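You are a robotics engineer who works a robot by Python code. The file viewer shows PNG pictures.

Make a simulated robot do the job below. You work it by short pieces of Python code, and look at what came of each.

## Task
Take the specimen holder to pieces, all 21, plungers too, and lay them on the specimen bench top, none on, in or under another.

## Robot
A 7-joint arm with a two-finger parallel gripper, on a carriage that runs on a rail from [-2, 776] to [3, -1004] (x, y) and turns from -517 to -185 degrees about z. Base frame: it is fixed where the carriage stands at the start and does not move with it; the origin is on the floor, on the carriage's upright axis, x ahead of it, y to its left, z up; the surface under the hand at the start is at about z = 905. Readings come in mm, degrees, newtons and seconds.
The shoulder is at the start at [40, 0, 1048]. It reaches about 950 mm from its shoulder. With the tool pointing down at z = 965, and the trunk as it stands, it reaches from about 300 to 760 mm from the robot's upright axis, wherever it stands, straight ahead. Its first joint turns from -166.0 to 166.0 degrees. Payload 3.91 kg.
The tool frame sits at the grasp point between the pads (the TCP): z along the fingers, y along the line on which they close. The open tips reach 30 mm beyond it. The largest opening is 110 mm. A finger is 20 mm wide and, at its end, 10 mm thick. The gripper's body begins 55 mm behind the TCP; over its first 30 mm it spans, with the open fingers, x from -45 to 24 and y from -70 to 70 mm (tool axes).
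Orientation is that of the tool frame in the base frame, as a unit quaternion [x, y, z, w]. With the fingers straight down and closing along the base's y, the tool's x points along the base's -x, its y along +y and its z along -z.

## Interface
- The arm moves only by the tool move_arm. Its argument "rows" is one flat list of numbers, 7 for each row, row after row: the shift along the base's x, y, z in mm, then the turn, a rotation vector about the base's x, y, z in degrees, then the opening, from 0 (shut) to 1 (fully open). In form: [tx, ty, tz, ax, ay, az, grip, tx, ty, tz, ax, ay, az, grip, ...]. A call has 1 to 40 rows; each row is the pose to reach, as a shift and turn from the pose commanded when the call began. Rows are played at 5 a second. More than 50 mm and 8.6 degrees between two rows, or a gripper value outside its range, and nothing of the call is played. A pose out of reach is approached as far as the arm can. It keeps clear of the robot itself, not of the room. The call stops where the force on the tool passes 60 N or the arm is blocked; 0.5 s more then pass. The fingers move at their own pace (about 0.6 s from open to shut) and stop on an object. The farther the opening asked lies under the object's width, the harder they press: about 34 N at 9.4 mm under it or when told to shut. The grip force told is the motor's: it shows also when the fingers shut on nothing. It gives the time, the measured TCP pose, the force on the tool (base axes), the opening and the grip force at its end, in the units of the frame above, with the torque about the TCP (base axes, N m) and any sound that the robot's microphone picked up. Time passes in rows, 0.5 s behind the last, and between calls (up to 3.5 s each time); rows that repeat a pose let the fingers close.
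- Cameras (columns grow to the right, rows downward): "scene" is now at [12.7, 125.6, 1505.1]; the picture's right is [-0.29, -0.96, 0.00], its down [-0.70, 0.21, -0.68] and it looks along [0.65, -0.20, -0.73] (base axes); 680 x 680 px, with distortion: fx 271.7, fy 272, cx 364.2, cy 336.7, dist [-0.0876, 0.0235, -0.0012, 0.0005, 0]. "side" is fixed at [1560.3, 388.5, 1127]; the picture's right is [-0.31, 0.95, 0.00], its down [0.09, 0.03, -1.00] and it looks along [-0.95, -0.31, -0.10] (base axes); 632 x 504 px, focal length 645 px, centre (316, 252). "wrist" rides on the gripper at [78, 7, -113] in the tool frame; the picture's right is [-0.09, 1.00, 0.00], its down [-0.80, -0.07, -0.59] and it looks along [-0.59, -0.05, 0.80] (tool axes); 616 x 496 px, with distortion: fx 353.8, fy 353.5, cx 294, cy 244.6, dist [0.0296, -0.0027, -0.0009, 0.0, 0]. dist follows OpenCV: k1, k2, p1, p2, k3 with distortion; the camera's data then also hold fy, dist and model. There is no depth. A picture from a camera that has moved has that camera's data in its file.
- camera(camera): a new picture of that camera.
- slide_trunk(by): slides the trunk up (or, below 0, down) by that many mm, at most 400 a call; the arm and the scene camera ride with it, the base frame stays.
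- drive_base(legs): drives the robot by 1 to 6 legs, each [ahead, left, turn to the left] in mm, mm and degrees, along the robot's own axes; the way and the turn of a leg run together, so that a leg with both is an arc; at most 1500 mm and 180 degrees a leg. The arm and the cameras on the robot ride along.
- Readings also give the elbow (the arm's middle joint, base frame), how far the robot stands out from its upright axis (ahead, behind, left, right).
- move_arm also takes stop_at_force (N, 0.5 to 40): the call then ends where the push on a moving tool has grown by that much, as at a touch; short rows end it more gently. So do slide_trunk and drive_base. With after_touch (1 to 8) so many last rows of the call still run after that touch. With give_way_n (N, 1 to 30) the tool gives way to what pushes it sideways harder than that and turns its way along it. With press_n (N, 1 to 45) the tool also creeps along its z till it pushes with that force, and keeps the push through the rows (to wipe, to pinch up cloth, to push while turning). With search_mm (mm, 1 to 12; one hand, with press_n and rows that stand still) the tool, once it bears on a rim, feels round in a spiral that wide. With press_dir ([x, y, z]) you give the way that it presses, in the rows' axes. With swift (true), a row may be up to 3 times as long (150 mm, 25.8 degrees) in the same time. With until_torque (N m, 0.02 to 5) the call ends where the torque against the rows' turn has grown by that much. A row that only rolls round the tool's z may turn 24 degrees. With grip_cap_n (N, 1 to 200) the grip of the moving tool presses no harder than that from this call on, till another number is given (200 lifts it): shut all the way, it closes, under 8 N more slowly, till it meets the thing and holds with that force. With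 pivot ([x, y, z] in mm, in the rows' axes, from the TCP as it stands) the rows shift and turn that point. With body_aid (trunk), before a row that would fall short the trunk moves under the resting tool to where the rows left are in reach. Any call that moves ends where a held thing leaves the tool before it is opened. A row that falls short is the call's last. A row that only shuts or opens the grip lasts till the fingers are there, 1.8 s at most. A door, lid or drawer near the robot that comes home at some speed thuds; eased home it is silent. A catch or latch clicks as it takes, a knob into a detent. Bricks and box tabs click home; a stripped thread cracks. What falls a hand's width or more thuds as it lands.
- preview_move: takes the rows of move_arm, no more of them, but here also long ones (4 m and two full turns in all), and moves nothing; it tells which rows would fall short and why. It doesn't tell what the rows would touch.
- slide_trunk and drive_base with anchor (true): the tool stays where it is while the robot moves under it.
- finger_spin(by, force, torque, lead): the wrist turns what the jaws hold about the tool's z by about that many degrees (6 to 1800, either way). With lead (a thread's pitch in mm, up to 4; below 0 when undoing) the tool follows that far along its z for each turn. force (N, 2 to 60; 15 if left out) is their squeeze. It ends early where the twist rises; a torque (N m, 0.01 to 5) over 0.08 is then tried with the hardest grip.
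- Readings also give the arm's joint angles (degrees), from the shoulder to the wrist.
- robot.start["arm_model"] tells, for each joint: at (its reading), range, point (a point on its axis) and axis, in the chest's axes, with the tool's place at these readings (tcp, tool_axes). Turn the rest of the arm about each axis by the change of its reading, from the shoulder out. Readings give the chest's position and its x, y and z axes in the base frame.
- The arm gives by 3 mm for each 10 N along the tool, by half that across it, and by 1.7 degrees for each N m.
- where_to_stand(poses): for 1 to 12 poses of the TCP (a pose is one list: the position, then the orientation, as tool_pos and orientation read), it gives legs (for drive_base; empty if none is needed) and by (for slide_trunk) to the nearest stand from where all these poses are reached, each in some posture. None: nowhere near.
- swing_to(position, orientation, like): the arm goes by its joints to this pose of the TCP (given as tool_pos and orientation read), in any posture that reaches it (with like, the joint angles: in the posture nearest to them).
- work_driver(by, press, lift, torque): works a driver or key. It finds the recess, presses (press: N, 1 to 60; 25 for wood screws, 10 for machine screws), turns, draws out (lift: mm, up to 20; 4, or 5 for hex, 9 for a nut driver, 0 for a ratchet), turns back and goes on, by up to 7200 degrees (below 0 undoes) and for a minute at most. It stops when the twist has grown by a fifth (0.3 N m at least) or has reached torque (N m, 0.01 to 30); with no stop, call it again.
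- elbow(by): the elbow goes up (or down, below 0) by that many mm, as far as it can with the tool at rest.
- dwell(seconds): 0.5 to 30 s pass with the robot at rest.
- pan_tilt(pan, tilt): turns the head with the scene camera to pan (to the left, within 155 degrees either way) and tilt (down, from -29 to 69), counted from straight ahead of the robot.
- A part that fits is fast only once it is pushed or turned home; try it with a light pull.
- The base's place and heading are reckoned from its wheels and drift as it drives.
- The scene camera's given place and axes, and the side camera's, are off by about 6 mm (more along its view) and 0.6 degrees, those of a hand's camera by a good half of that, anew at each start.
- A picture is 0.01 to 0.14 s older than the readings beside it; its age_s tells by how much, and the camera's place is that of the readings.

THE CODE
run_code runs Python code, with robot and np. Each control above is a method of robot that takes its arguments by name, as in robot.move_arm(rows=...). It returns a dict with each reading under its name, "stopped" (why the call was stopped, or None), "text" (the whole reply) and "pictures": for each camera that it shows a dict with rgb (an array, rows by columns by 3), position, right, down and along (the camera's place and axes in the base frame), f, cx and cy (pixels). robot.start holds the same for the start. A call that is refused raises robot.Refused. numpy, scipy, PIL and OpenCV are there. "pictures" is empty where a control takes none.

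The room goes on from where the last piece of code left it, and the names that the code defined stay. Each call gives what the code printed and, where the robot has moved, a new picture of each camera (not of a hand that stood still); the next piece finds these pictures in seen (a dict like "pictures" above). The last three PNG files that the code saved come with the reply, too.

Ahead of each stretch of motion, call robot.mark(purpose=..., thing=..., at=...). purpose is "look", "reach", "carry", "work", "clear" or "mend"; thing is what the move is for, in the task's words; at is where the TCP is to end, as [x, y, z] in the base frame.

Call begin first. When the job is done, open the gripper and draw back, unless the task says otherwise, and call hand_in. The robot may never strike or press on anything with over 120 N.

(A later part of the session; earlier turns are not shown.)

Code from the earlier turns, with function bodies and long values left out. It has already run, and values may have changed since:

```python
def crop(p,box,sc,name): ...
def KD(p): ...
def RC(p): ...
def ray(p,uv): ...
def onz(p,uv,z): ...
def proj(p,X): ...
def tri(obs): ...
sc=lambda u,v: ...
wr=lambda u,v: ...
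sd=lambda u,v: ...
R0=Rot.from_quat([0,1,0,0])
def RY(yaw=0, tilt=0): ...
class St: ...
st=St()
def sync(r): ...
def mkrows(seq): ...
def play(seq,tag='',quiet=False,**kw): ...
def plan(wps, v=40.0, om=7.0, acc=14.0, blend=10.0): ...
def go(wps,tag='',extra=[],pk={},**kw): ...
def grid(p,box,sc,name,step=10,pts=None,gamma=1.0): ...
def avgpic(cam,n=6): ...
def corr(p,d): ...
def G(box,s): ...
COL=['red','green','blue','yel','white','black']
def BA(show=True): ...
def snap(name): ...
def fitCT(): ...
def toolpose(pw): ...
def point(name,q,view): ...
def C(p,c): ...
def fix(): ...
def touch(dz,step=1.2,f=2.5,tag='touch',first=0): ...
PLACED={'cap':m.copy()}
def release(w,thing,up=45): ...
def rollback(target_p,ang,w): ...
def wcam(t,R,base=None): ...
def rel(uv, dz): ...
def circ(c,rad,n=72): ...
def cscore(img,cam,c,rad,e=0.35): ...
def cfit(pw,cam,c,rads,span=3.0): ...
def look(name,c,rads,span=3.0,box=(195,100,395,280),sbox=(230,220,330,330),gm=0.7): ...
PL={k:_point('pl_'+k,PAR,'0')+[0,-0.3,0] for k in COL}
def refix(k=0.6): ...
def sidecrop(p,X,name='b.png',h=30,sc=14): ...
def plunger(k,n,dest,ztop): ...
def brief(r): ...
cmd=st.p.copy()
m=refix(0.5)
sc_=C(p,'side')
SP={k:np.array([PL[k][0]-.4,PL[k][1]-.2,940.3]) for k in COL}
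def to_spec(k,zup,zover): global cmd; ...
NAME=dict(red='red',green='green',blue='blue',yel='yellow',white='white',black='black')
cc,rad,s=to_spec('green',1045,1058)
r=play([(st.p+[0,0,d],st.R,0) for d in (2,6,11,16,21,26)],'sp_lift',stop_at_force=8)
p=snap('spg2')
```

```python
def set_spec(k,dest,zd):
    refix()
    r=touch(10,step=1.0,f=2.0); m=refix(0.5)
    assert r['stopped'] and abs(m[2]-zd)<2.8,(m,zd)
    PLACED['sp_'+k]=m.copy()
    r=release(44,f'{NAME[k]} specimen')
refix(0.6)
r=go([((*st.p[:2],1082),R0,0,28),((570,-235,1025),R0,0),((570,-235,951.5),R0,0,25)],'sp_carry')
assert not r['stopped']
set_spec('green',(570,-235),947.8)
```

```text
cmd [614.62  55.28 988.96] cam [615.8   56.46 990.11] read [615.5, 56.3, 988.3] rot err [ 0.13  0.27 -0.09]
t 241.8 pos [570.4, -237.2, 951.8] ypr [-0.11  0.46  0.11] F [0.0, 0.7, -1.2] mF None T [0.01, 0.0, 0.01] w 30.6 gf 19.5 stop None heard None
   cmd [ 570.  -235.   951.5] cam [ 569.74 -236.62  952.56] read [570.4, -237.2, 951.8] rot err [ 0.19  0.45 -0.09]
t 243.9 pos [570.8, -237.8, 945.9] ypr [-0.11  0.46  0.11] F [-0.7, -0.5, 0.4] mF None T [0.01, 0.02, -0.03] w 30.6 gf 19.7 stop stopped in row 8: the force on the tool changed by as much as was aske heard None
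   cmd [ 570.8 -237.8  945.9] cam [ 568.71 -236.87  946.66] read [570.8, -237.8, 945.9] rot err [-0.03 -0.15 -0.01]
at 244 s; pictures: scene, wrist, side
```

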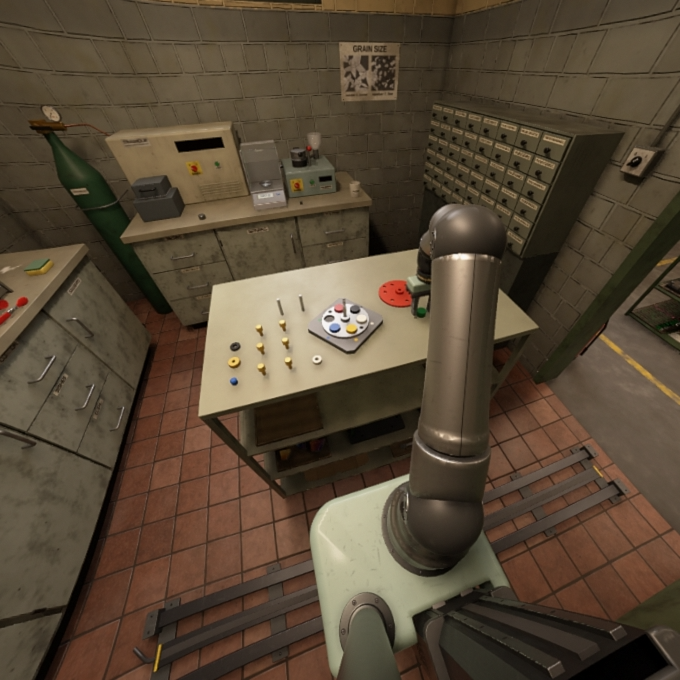

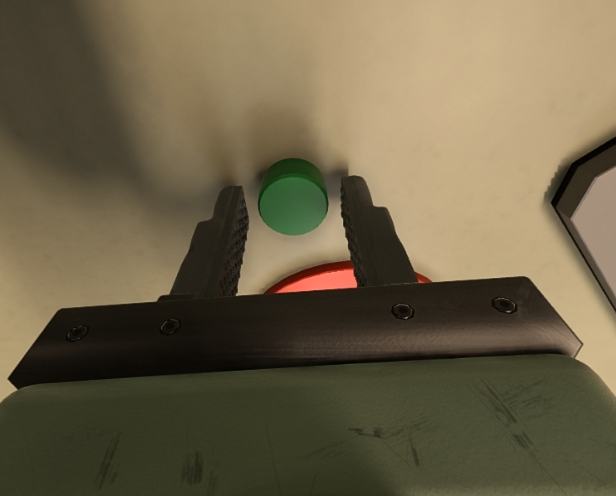

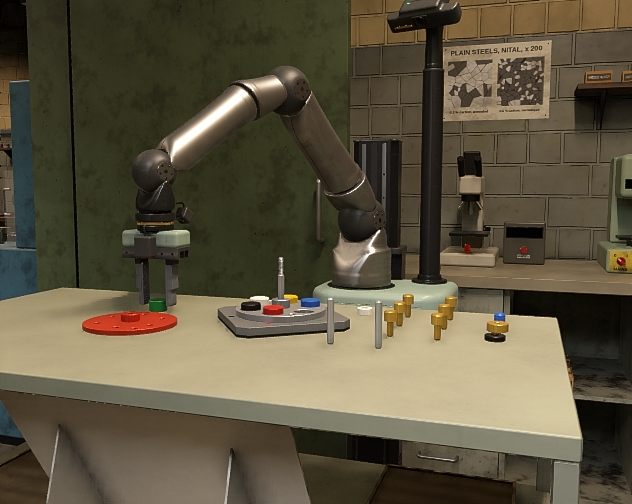

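```python
def specimen(k,dest,zover,ztop):
    cc,rad,s=to_spec(k,1015,zover)
    assert np.linalg.norm(cc-SP[k])<3 and abs(rad-15)<.8 and s>3.5
    st.p=cmd+0.7*(st.p-cmd)
    r=go([((cc[0],cc[1],975),R0,40),((cc[0],cc[1],963),R0,40)],'sp_grip',pk=dict(blend=2,v=6),extra=[0,0])
    assert not r['stopped'] and 29<r['width']<33
    mg=refix(0.5); zd=mg[2]-16.5
    robot.mark(purpose='carry',thing=f'{NAME[k]} specimen to the bench top',at=[*dest,946.5])
    r=go([(st.p+[0,0,15],R0,0,6),((*st.p[:2],ztop),R0,0,28),((*dest,1018),R0,0),((*dest,zd+3.5),R0,0,25)],'sp_carry')
    assert not r['stopped'] and 29<r['width']<33
    set_spec(k,dest,zd)
specimen('blue',(515,-236),1062,1080)
```

```text
t 248.3 pos [564.3, 50.2, 980.7] ypr [-0.11 -0.23 -0.11] F [-0.1, 0.3, -0.8] mF None T [0.03, -0.01, 0.0] w 40.5 gf 0.1 stop None heard None
   cmd [564.78  48.11 981.  ] cam [563.82  50.25 981.7 ] read [564.3, 50.2, 980.7] rot err [-0.06 -0.36 -0.12]
cam in tool [  79.76    6.91 -113.53] vs cmd [  79.96    7.28 -112.7 ]
   found [564.32  49.43 940.3 ] expected [564.78  48.11 940.3 ] r 14.95 score 8.76
t 250.2 pos [565.0, 50.3, 963.3] ypr [-0.11 -0.23 -0.11] F [-0.7, 0.9, 0.2] mF [-0.1, -0.22, -0.04] T [0.01, 0.02, -0.01] w 30.7 gf 19.3 stop None heard None
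   cmd [564.32  49.43 963.  ] cam [563.21  48.86 963.93] read [565.0, 50.3, 963.3] rot err [-0.1  -0.3  -0.12]
t 254.4 pos [515.3, -236.6, 948.9] ypr [-0.23 -0.23 -0.11] F [-0.1, -0.2, 0.5] mF None T [0.0, 0.0, 0.01] w 30.7 gf 19.7 stop None heard None
   cmd [ 515.   -236.    950.61] cam [ 514.43 -236.53  949.14] read [515.3, -236.6, 948.9] rot err [-0.14 -0.17 -0.21]
t 255.7 pos [513.1, -236.0, 948.0] ypr [-0.23 -0.23 -0.11] F [0.3, 0.4, 0.6] mF None T [0.03, 0.0, 0.01] w 30.7 gf 19.2 stop stopped in row 4: the force on the tool changed by as much as was aske heard None
   cmd [ 513.1 -236.   948. ] cam [ 514.91 -234.77  948.89] read [513.1, -236.0, 948.0] rot err [0.01 0.03 0.1 ]
at 256 s; pictures: scene, wrist, side, a.png, b.png
```

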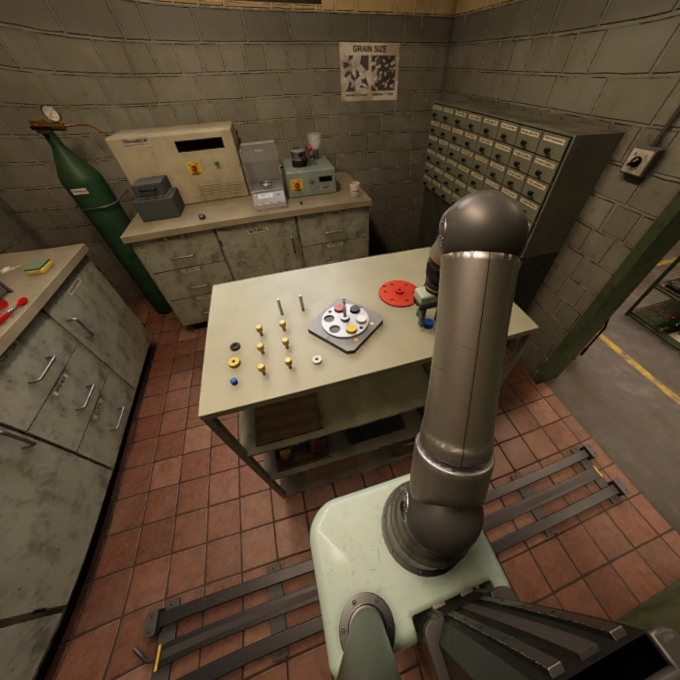

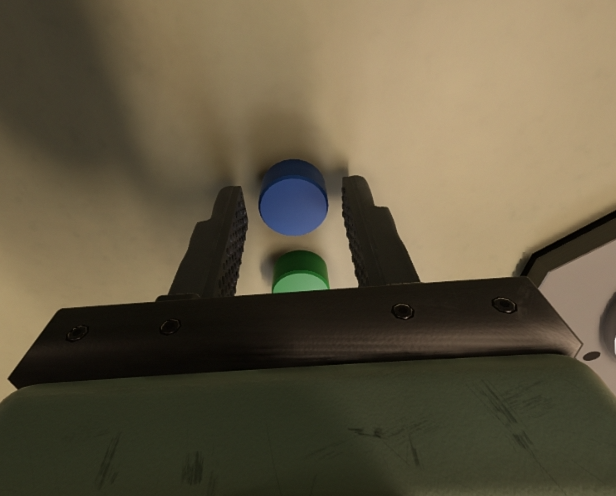

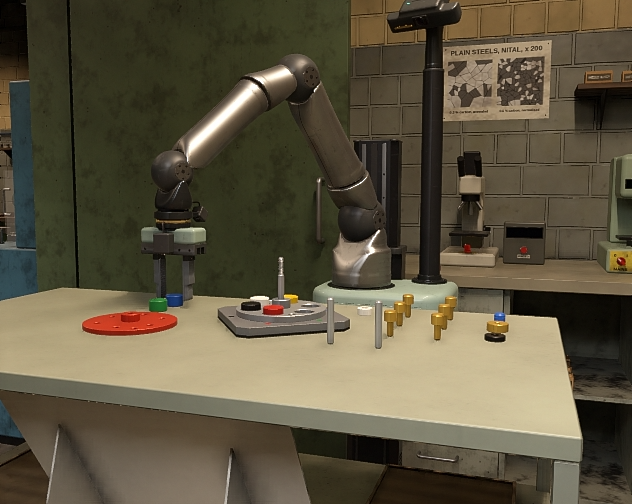

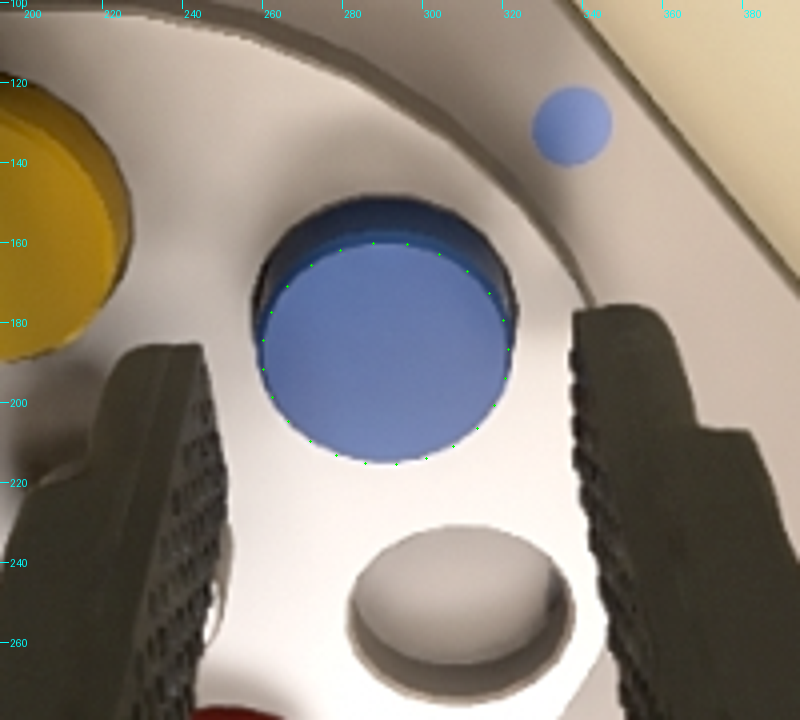

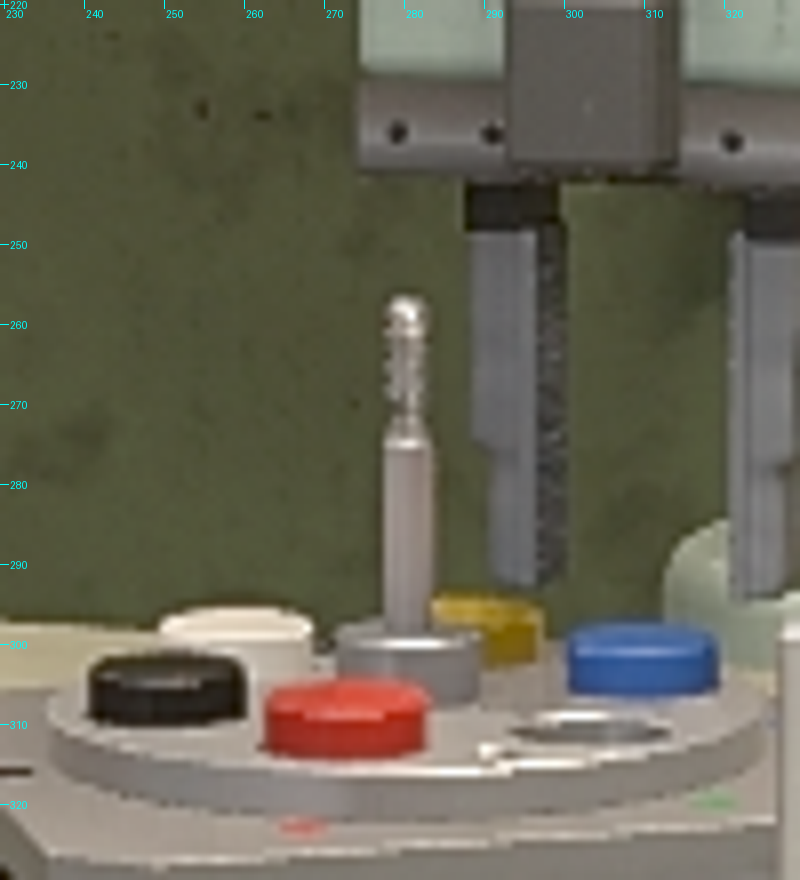

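```python
specimen('yel',(460,-236),1025,1025)
```

```text
t 259.6 pos [546.8, 2.5, 980.2] ypr [0.34 0.11 0.  ] F [0.5, 0.2, 0.5] mF None T [-0.04, -0.02, 0.02] w 41.3 gf 0.0 stop None heard None
   cmd [546.06   2.36 981.  ] cam [547.73   1.81 982.23] read [546.8, 2.5, 980.2] rot err [-0.03  0.13  0.4 ]
cam in tool [  78.09    6.27 -114.74] vs cmd [  78.37    6.15 -113.89]
   found [546.77   1.9  940.3 ] expected [546.06   2.36 940.3 ] r 14.94 score 7.48
t 261.6 pos [546.8, 1.2, 962.5] ypr [ 0.34  0.11 -0.11] F [0.5, -0.3, 0.0] mF [-0.62, 0.06, -0.17] T [-0.01, 0.02, 0.0] w 30.4 gf 18.7 stop None heard None
   cmd [546.77   1.9  963.  ] cam [546.75   1.9  964.31] read [546.8, 1.2, 962.5] rot err [-0.01  0.07  0.36]
t 265.3 pos [460.0, -235.3, 948.9] ypr [0.34 0.11 0.  ] F [1.2, 0.3, -0.3] mF None T [0.01, -0.02, 0.0] w 30.4 gf 18.9 stop None heard None
   cmd [ 460.  -236.   950.4] cam [ 461.8  -236.07  949.84] read [460.0, -235.3, 948.9] rot err [-0.07  0.04  0.4 ]
t 266.7 pos [460.7, -235.0, 946.2] ypr [0.34 0.11 0.  ] F [0.5, -0.5, 0.4] mF None T [-0.01, -0.04, 0.01] w 30.4 gf 18.3 stop stopped in row 5: the force on the tool changed by as much as was aske heard None
   cmd [ 460.7 -235.   946.2] cam [ 461.53 -236.07  947.68] read [460.7, -235.0, 946.2] rot err [ 0.03 -0.03  0.12]
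at 267 s; pictures: scene, wrist, side, a.png, b.png
```

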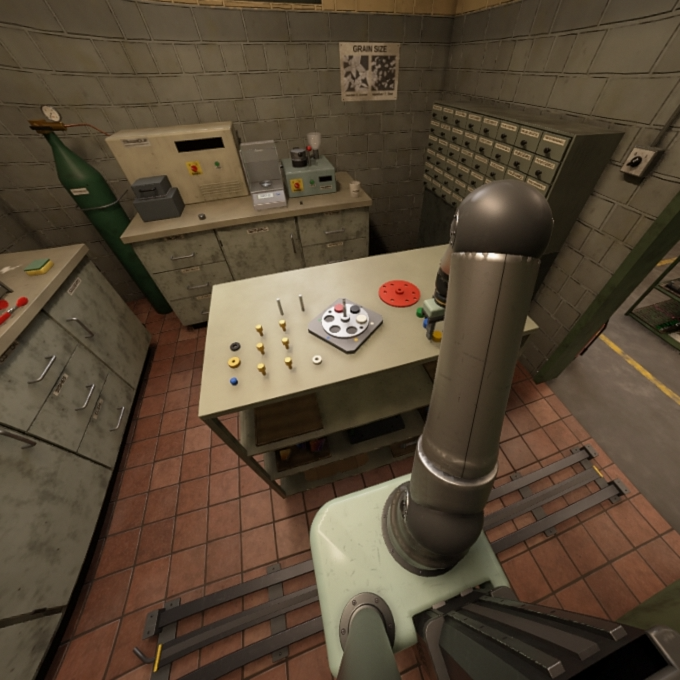

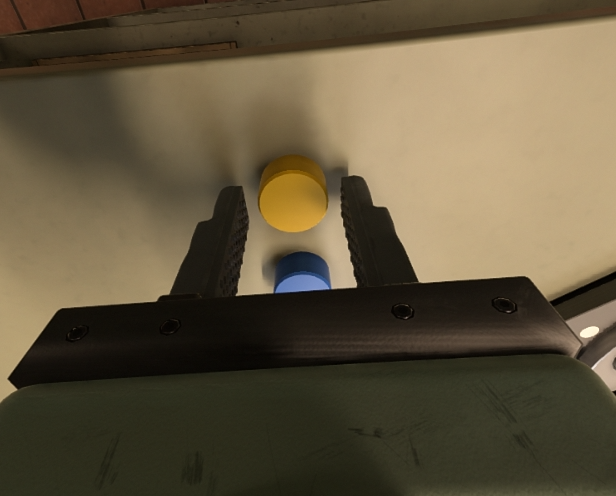

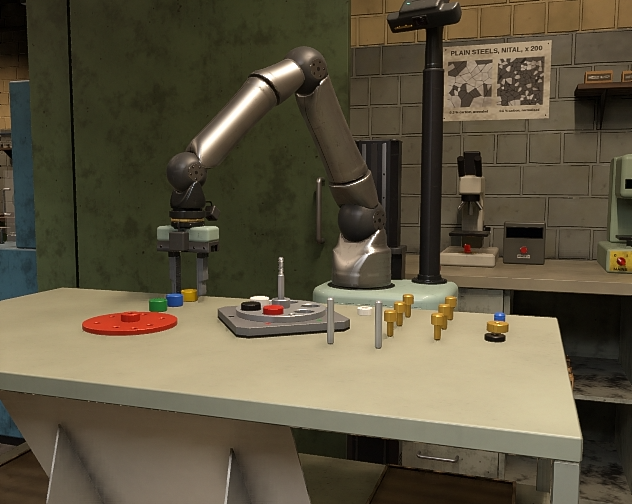

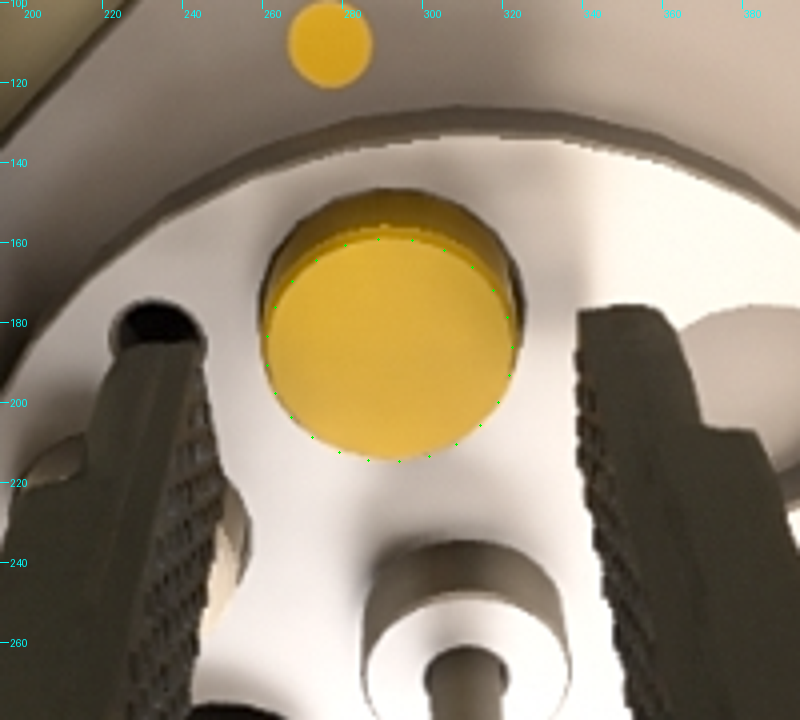

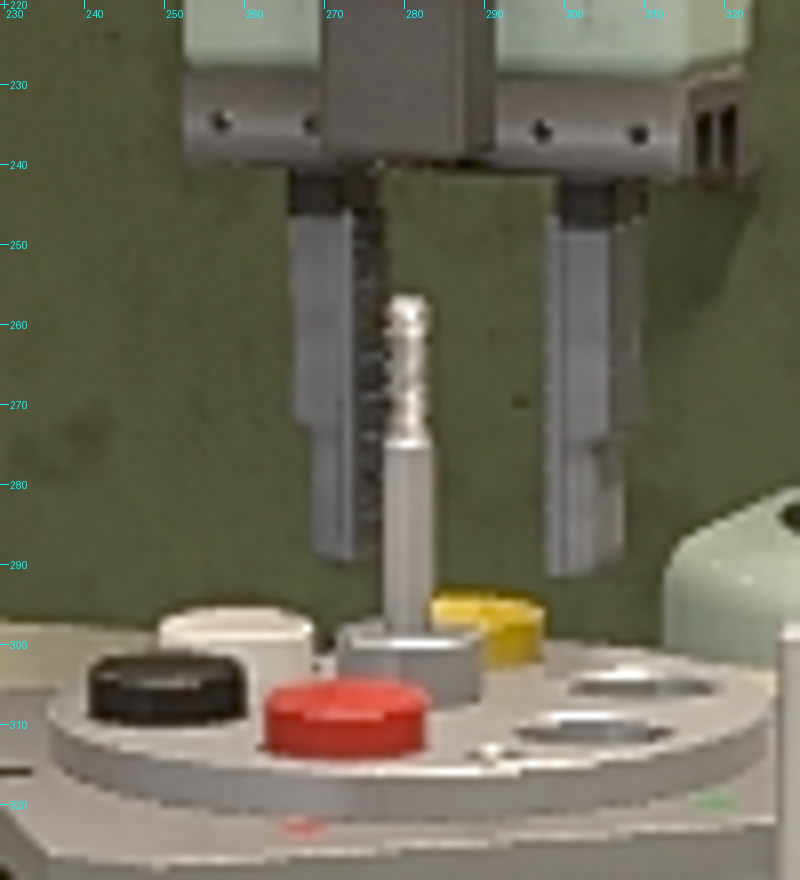

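```python
specimen('white',(460,-172),1050,1025)
```

```text
t 270.8 pos [575.1, -36.6, 980.8] ypr [-0.11 -0.   -0.11] F [-0.1, -0.4, 0.1] mF None T [0.03, -0.01, -0.03] w 40.3 gf 0.0 stop None heard None
   cmd [576.32 -36.73 981.  ] cam [575.82 -37.07 981.34] read [575.1, -36.6, 980.8] rot err [-0.08  0.04 -0.24]
cam in tool [  78.21    6.62 -113.31] vs cmd [  78.56    7.23 -113.03]
   found [575.06 -36.37 940.3 ] expected [576.32 -36.73 940.3 ] r 14.89 score 6.2
t 272.8 pos [575.8, -39.0, 962.0] ypr [-0.11  0.11 -0.11] F [0.1, -1.3, -0.1] mF [0.19, -0.08, 0.27] T [0.01, 0.01, 0.02] w 30.6 gf 19.3 stop None heard None
   cmd [575.06 -36.37 963.  ] cam [574.54 -37.25 962.9 ] read [575.8, -39.0, 962.0] rot err [-0.19  0.09 -0.15]
t 275.9 pos [461.7, -171.4, 949.5] ypr [-0.11 -0.11 -0.11] F [0.8, -1.0, 0.3] mF None T [-0.04, -0.01, 0.01] w 30.6 gf 19.8 stop None heard None
   cmd [ 460.   -172.    949.45] cam [ 461.93 -171.6   950.02] read [461.7, -171.4, 949.5] rot err [-0.12 -0.01 -0.14]
t 277.6 pos [460.3, -171.2, 946.4] ypr [-0.11 -0.   -0.11] F [0.4, 0.2, 0.9] mF None T [-0.02, 0.03, 0.02] w 30.6 gf 19.4 stop stopped in row 6: the force on the tool changed by as much as was aske heard None
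   cmd [ 460.3 -171.2  946.4] cam [ 460.7  -172.44  947.22] read [460.3, -171.2, 946.4] rot err [ 0.11  0.06 -0.06]
at 278 s; pictures: scene, wrist, side, a.png, b.png
```

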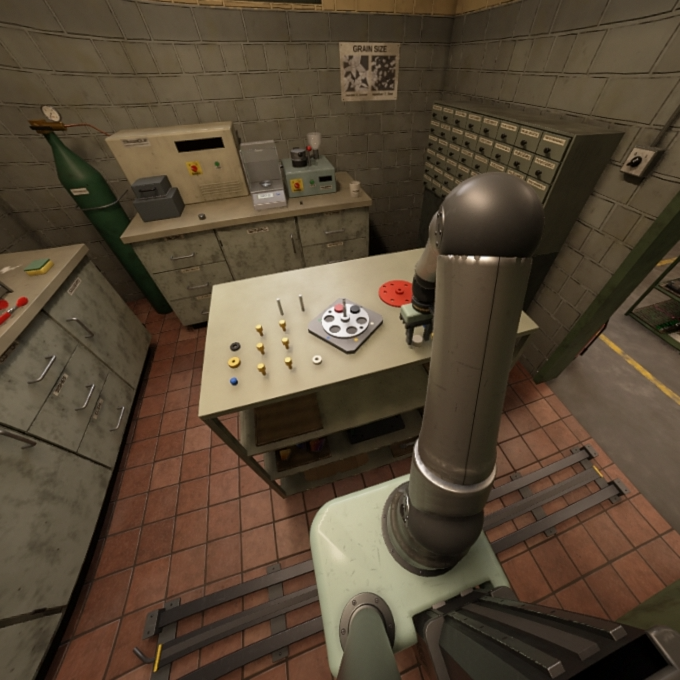

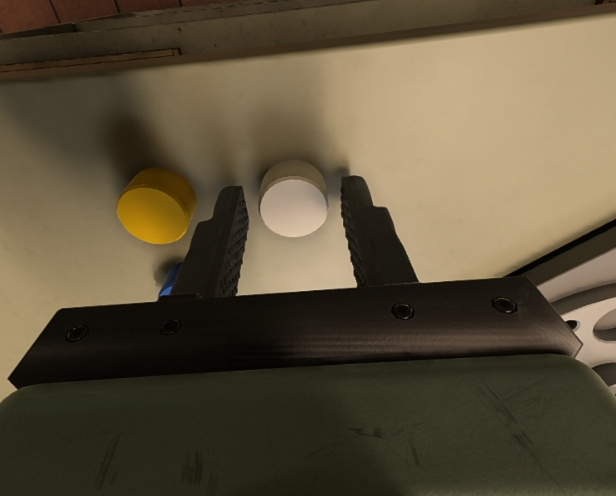

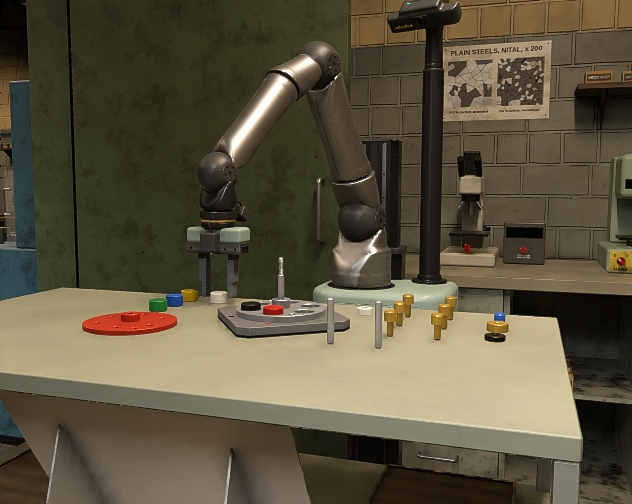

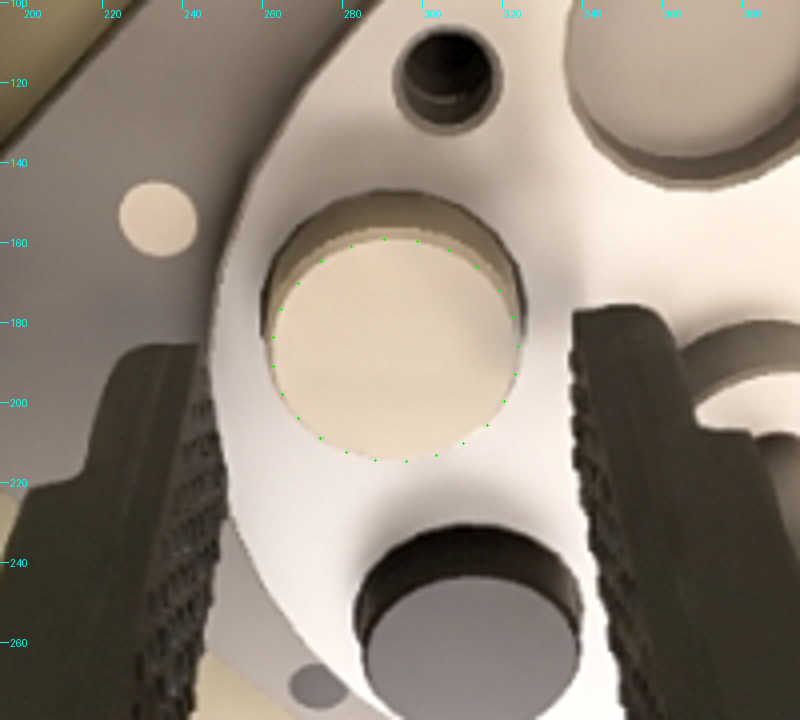

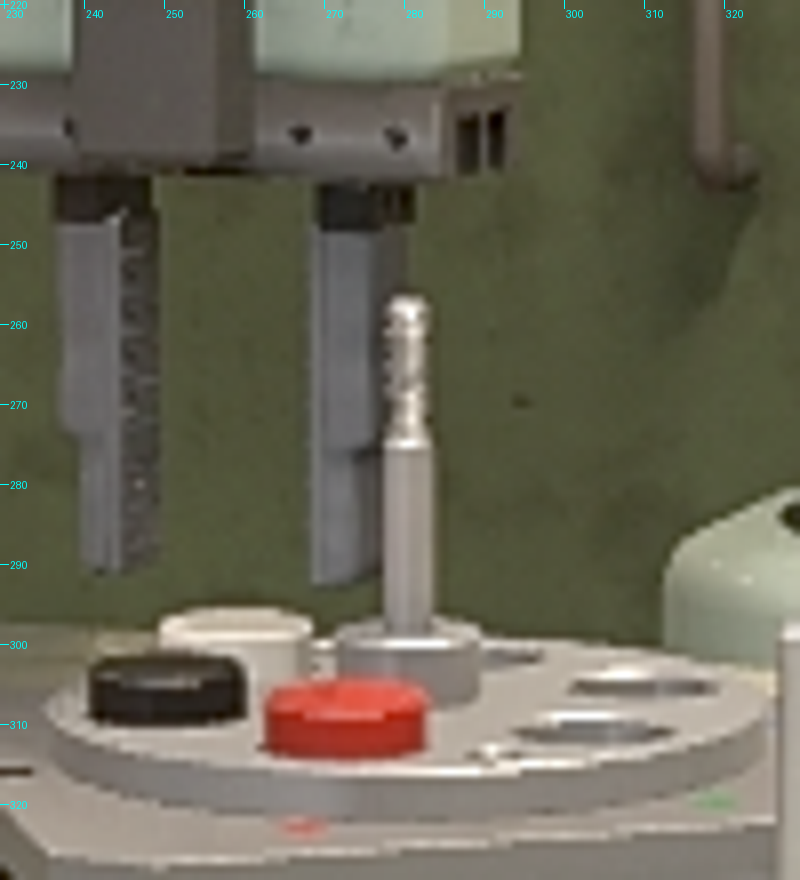

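```python
def specimen(k,dest,zover,ztop,dx=0):
    cc,rad,s=to_spec(k,1015,zover)
    assert np.linalg.norm(cc-SP[k])<3 and abs(rad-15)<.8 and s>3.5
    st.p=cmd+0.7*(st.p-cmd)
    r=go([((cc[0]+dx,cc[1],975),R0,40),((cc[0]+dx,cc[1],963),R0,40)],'sp_grip',pk=dict(blend=2,v=6),extra=[0,0])
    assert not r['stopped'] and 29<r['width']<33
    mg=refix(0.5); zd=mg[2]-16.2
    robot.mark(purpose='carry',thing=f'{NAME[k]} specimen to the bench top',at=[*dest,946.5])
    r=go([(st.p+[0,0,15],R0,0,6),((*st.p[:2],ztop),R0,0,28),((*dest,1018),R0,0),((*dest,zd+3.5),R0,0,25)],'sp_carry')
    assert not r['stopped'] and 29<r['width']<33
    set_spec(k,dest,zd)
specimen('black',(515,-172),1055,1030,dx=-1.2)
```

```text
t 281.5 pos [623.9, -30.3, 979.0] ypr [ 0.    0.   -0.11] F [0.8, -0.2, 0.0] mF None T [0.01, 0.0, 0.0] w 40.4 gf 0.1 stop None heard None
   cmd [625.3  -30.07 981.  ] cam [624.18 -29.3  980.6 ] read [623.9, -30.3, 979.0] rot err [ 0.02  0.07 -0.12]
cam in tool [  78.6     7.87 -114.42] vs cmd [  78.74    7.6  -113.6 ]
   found [624.54 -30.38 940.3 ] expected [625.3  -30.07 940.3 ] r 14.86 score 8.92
t 283.4 pos [624.4, -30.3, 963.0] ypr [-0.11 -0.11  0.23] F [-0.4, 0.5, 0.6] mF [-0.13, 0.11, 0.39] T [-0.01, -0.02, 0.01] w 30.3 gf 19.3 stop None heard None
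   cmd [623.34 -30.38 963.  ] cam [623.69 -30.27 964.15] read [624.4, -30.3, 963.0] rot err [ 0.3  -0.14 -0.13]
t 286.9 pos [515.3, -172.7, 951.1] ypr [-0.11 -0.11  0.23] F [0.3, 0.4, 0.4] mF None T [0.02, 0.03, -0.01] w 30.3 gf 18.8 stop None heard None
   cmd [ 515.   -172.    950.88] cam [ 514.86 -173.73  951.69] read [515.3, -172.7, 951.1] rot err [ 0.28 -0.02 -0.15]
t 288.6 pos [516.2, -174.7, 947.9] ypr [-0.11 -0.11  0.23] F [0.0, 0.2, 0.6] mF None T [0.0, -0.01, -0.01] w 30.3 gf 19.2 stop stopped in row 6: the force on the tool changed by as much as was aske heard None
   cmd [ 516.2 -174.7  947.9] cam [ 514.76 -171.94  947.54] read [516.2, -174.7, 947.9] rot err [ 0.23  0.04 -0.  ]
at 289 s; pictures: scene, wrist, side, a.png, b.png
```

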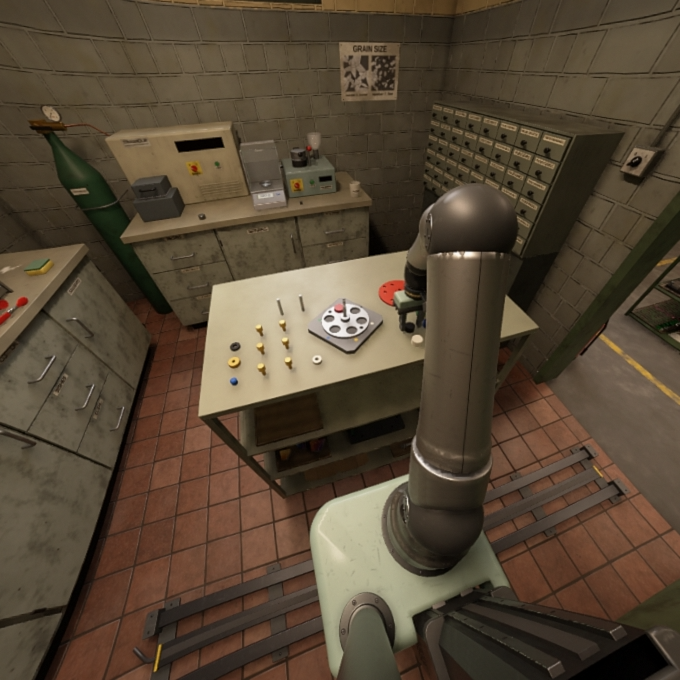

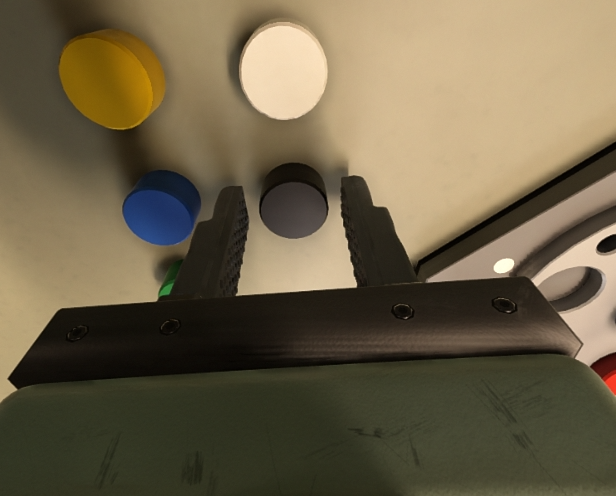

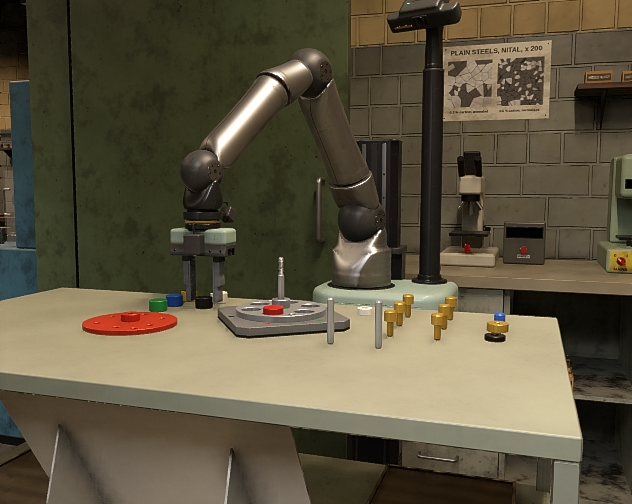

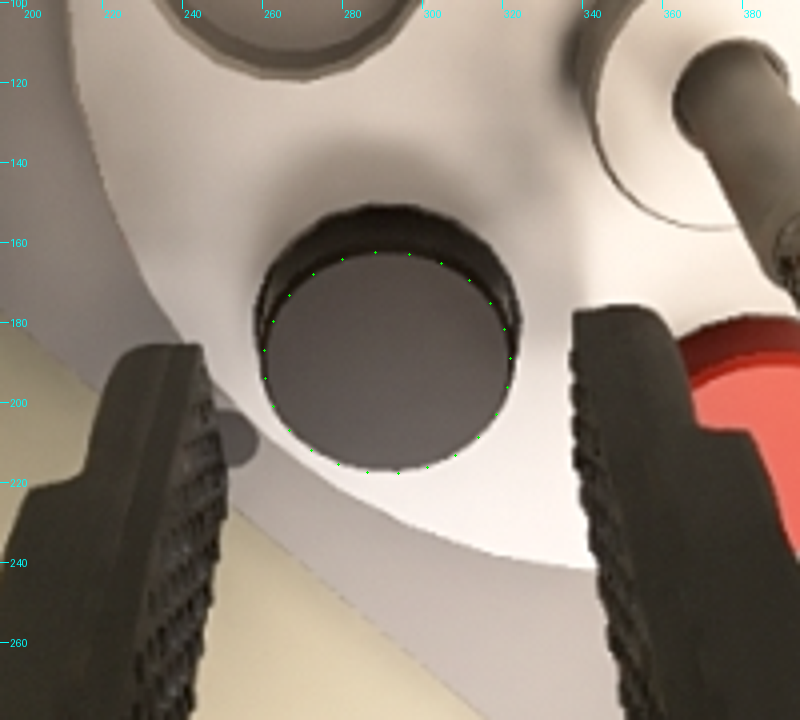

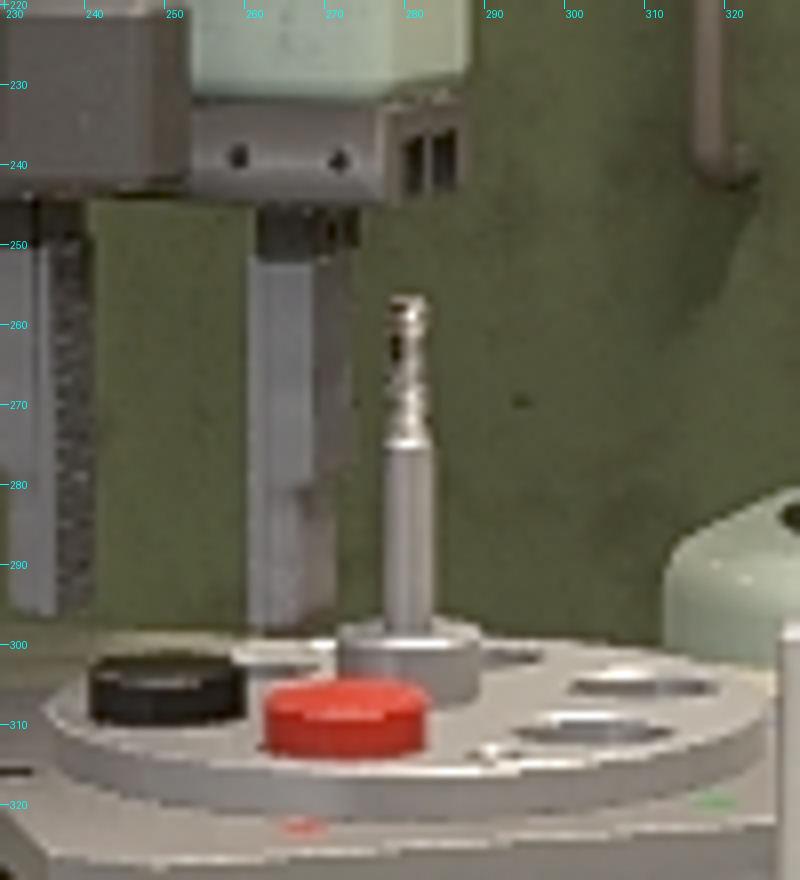

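```python
specimen('red',(570,-172),1066,1030)
p=snap('spdone')
grid(p['side'],(215,245,355,345),8,'b.png',10,gamma=0.6)
```

```text
t 292.7 pos [642.4, 15.8, 980.6] ypr [ 0.34  0.23 -0.23] F [-0.8, 0.5, 0.8] mF None T [-0.02, 0.01, -0.02] w 40.4 gf 0.1 stop None heard None
   cmd [644.02  15.68 981.  ] cam [644.3   16.45 980.61] read [642.4, 15.8, 980.6] rot err [-0.28  0.09  0.35]
cam in tool [  77.4     7.71 -112.52] vs cmd [  77.95    7.38 -112.8 ]
   found [644.51  15.52 940.3 ] expected [644.02  15.68 940.3 ] r 14.9 score 8.21
t 294.8 pos [644.9, 15.6, 963.2] ypr [ 0.34  0.23 -0.23] F [0.6, 0.8, -0.1] mF [0.06, -0.19, 0.07] T [0.0, -0.01, -0.02] w 30.8 gf 19.9 stop None heard None
   cmd [644.51  15.52 963.  ] cam [643.98  15.96 963.5 ] read [644.9, 15.6, 963.2] rot err [-0.27  0.1   0.27]
t 298.1 pos [570.8, -172.3, 951.3] ypr [ 0.34  0.23 -0.23] F [1.1, 0.2, -1.4] mF None T [-0.05, 0.0, 0.03] w 30.8 gf 19.1 stop None heard None
   cmd [ 570.   -172.    950.65] cam [ 570.36 -172.73  951.37] read [570.8, -172.3, 951.3] rot err [-0.2   0.11  0.25]
t 299.7 pos [570.1, -171.3, 946.8] ypr [ 0.34  0.23 -0.23] F [0.0, 0.8, 0.5] mF None T [-0.03, 0.02, 0.0] w 30.8 gf 19.7 stop stopped in row 6: the force on the tool changed by as much as was aske heard None
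   cmd [ 570.1 -171.3  946.8] cam [ 570.11 -171.78  947.35] read [570.1, -171.3, 946.8] rot err [-0.02 -0.1  -0.06]
cam in tool [  79.21    6.52 -113.11] vs cmd [  79.21    6.74 -112.97]
at 300 s; pictures: scene, wrist, side, a.png, b.png
```

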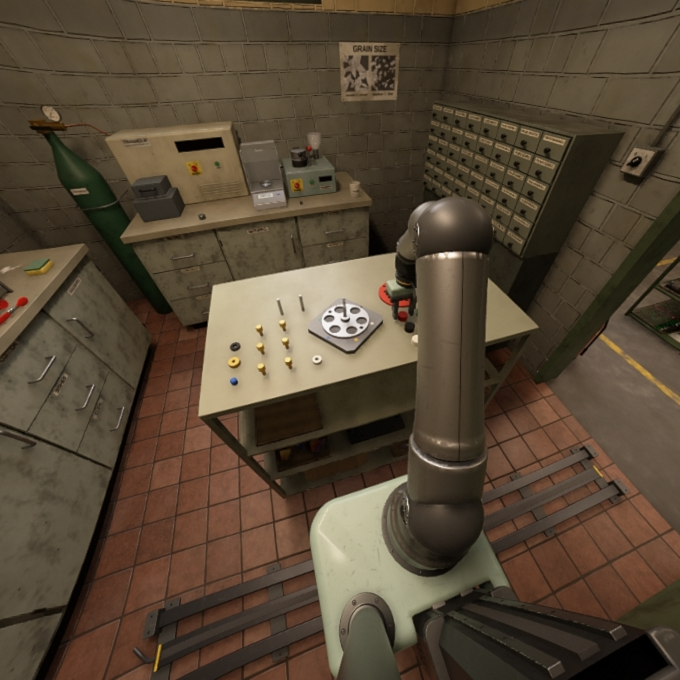

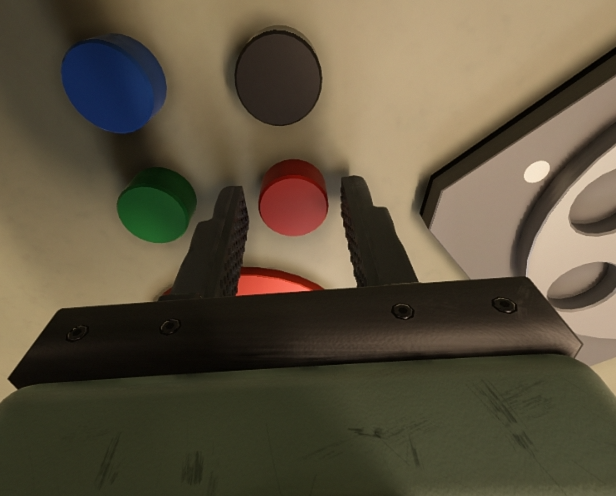

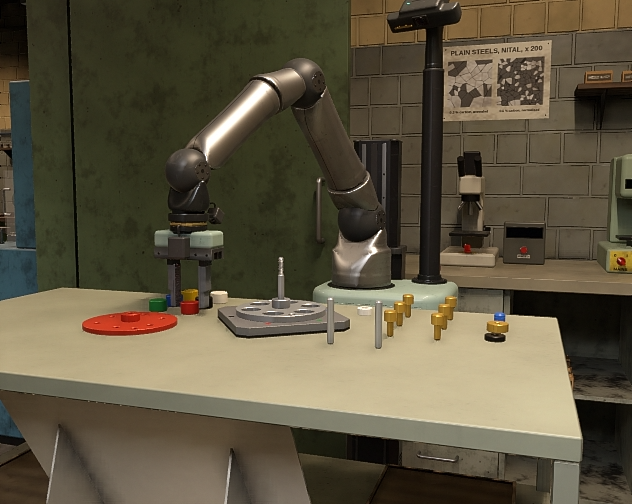

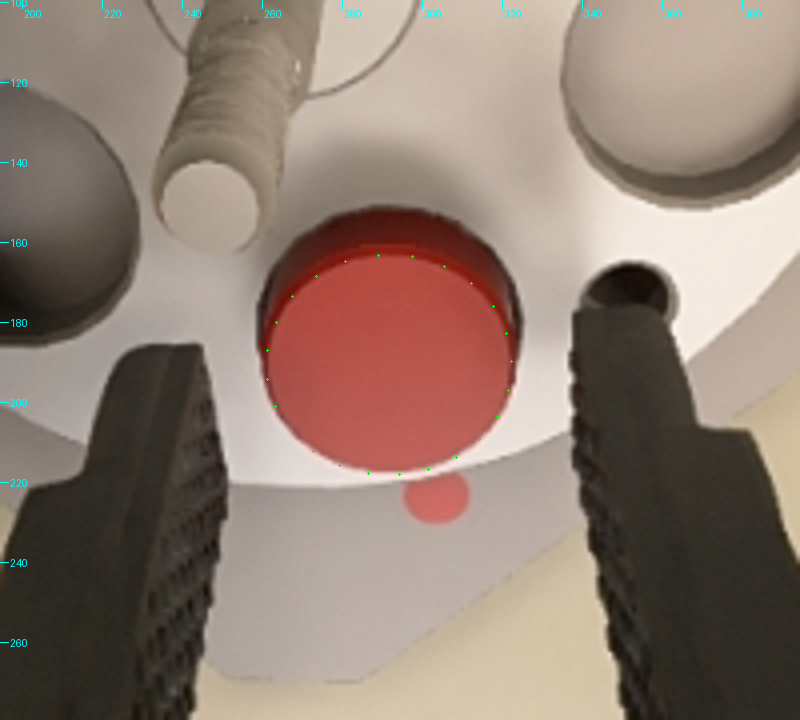

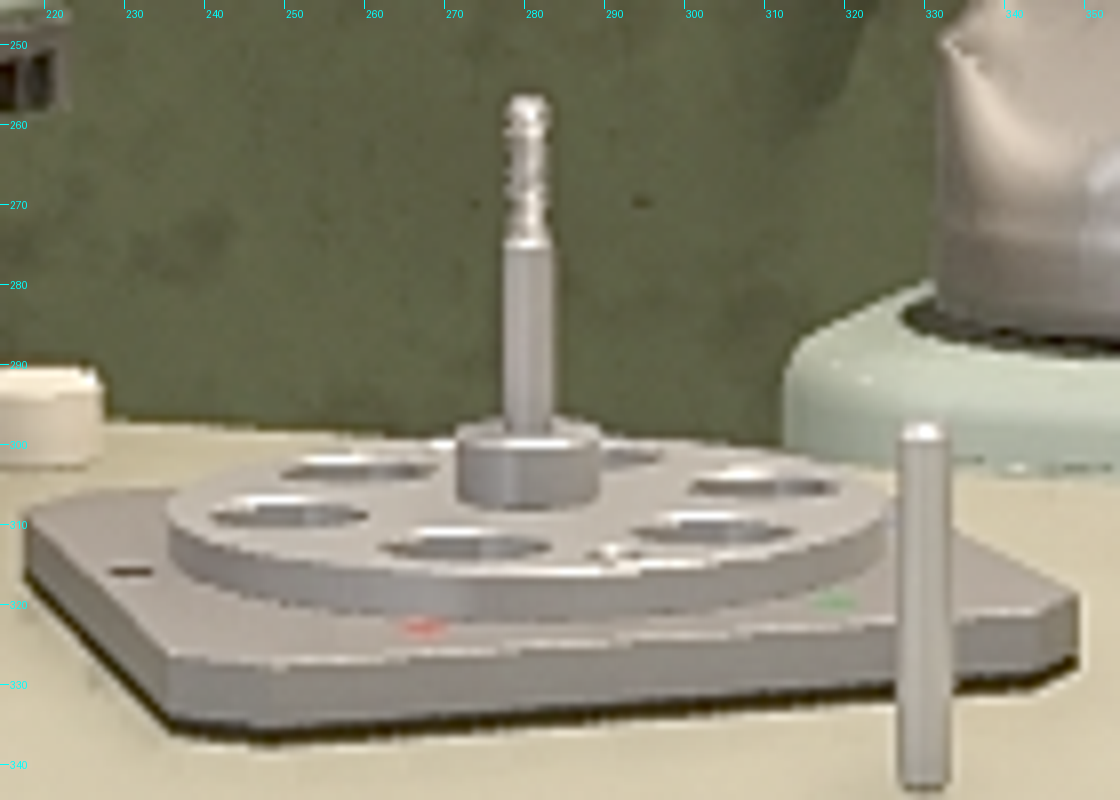

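```python
AX=np.array([594.9,8.7])
robot.mark(purpose='reach',thing='grey carrier disc, by its hub',at=[*AX,963])
r=go([((*st.p[:2],1020),R0,44,28),((*AX,1078),R0,42),((*AX,983),R0,42,20)],'to_carrier')
cmd=st.p.copy()
cc,rad,s=look('carrier',[*AX,944.4],[14,14.5],gm=1.0)
```

```text
t 303.7 pos [594.5, 9.4, 982.8] ypr [-0.11  0.    0.23] F [0.3, 0.7, 0.5] mF None T [0.01, 0.02, 0.0] w 43.3 gf 0.1 stop None heard None
   cmd [594.9   8.7 983. ] cam [593.12   9.61 983.66] read [594.5, 9.4, 982.8] rot err [ 0.3  -0.   -0.14]
cam in tool [  80.41    7.09 -113.57] vs cmd [  79.71    6.69 -113.17]
   found [594.37   9.32 944.4 ] expected [594.9   8.7 944.4] r 13.81 score 8.17
at 304 s; pictures: scene, wrist, side, a.png, b.png
```

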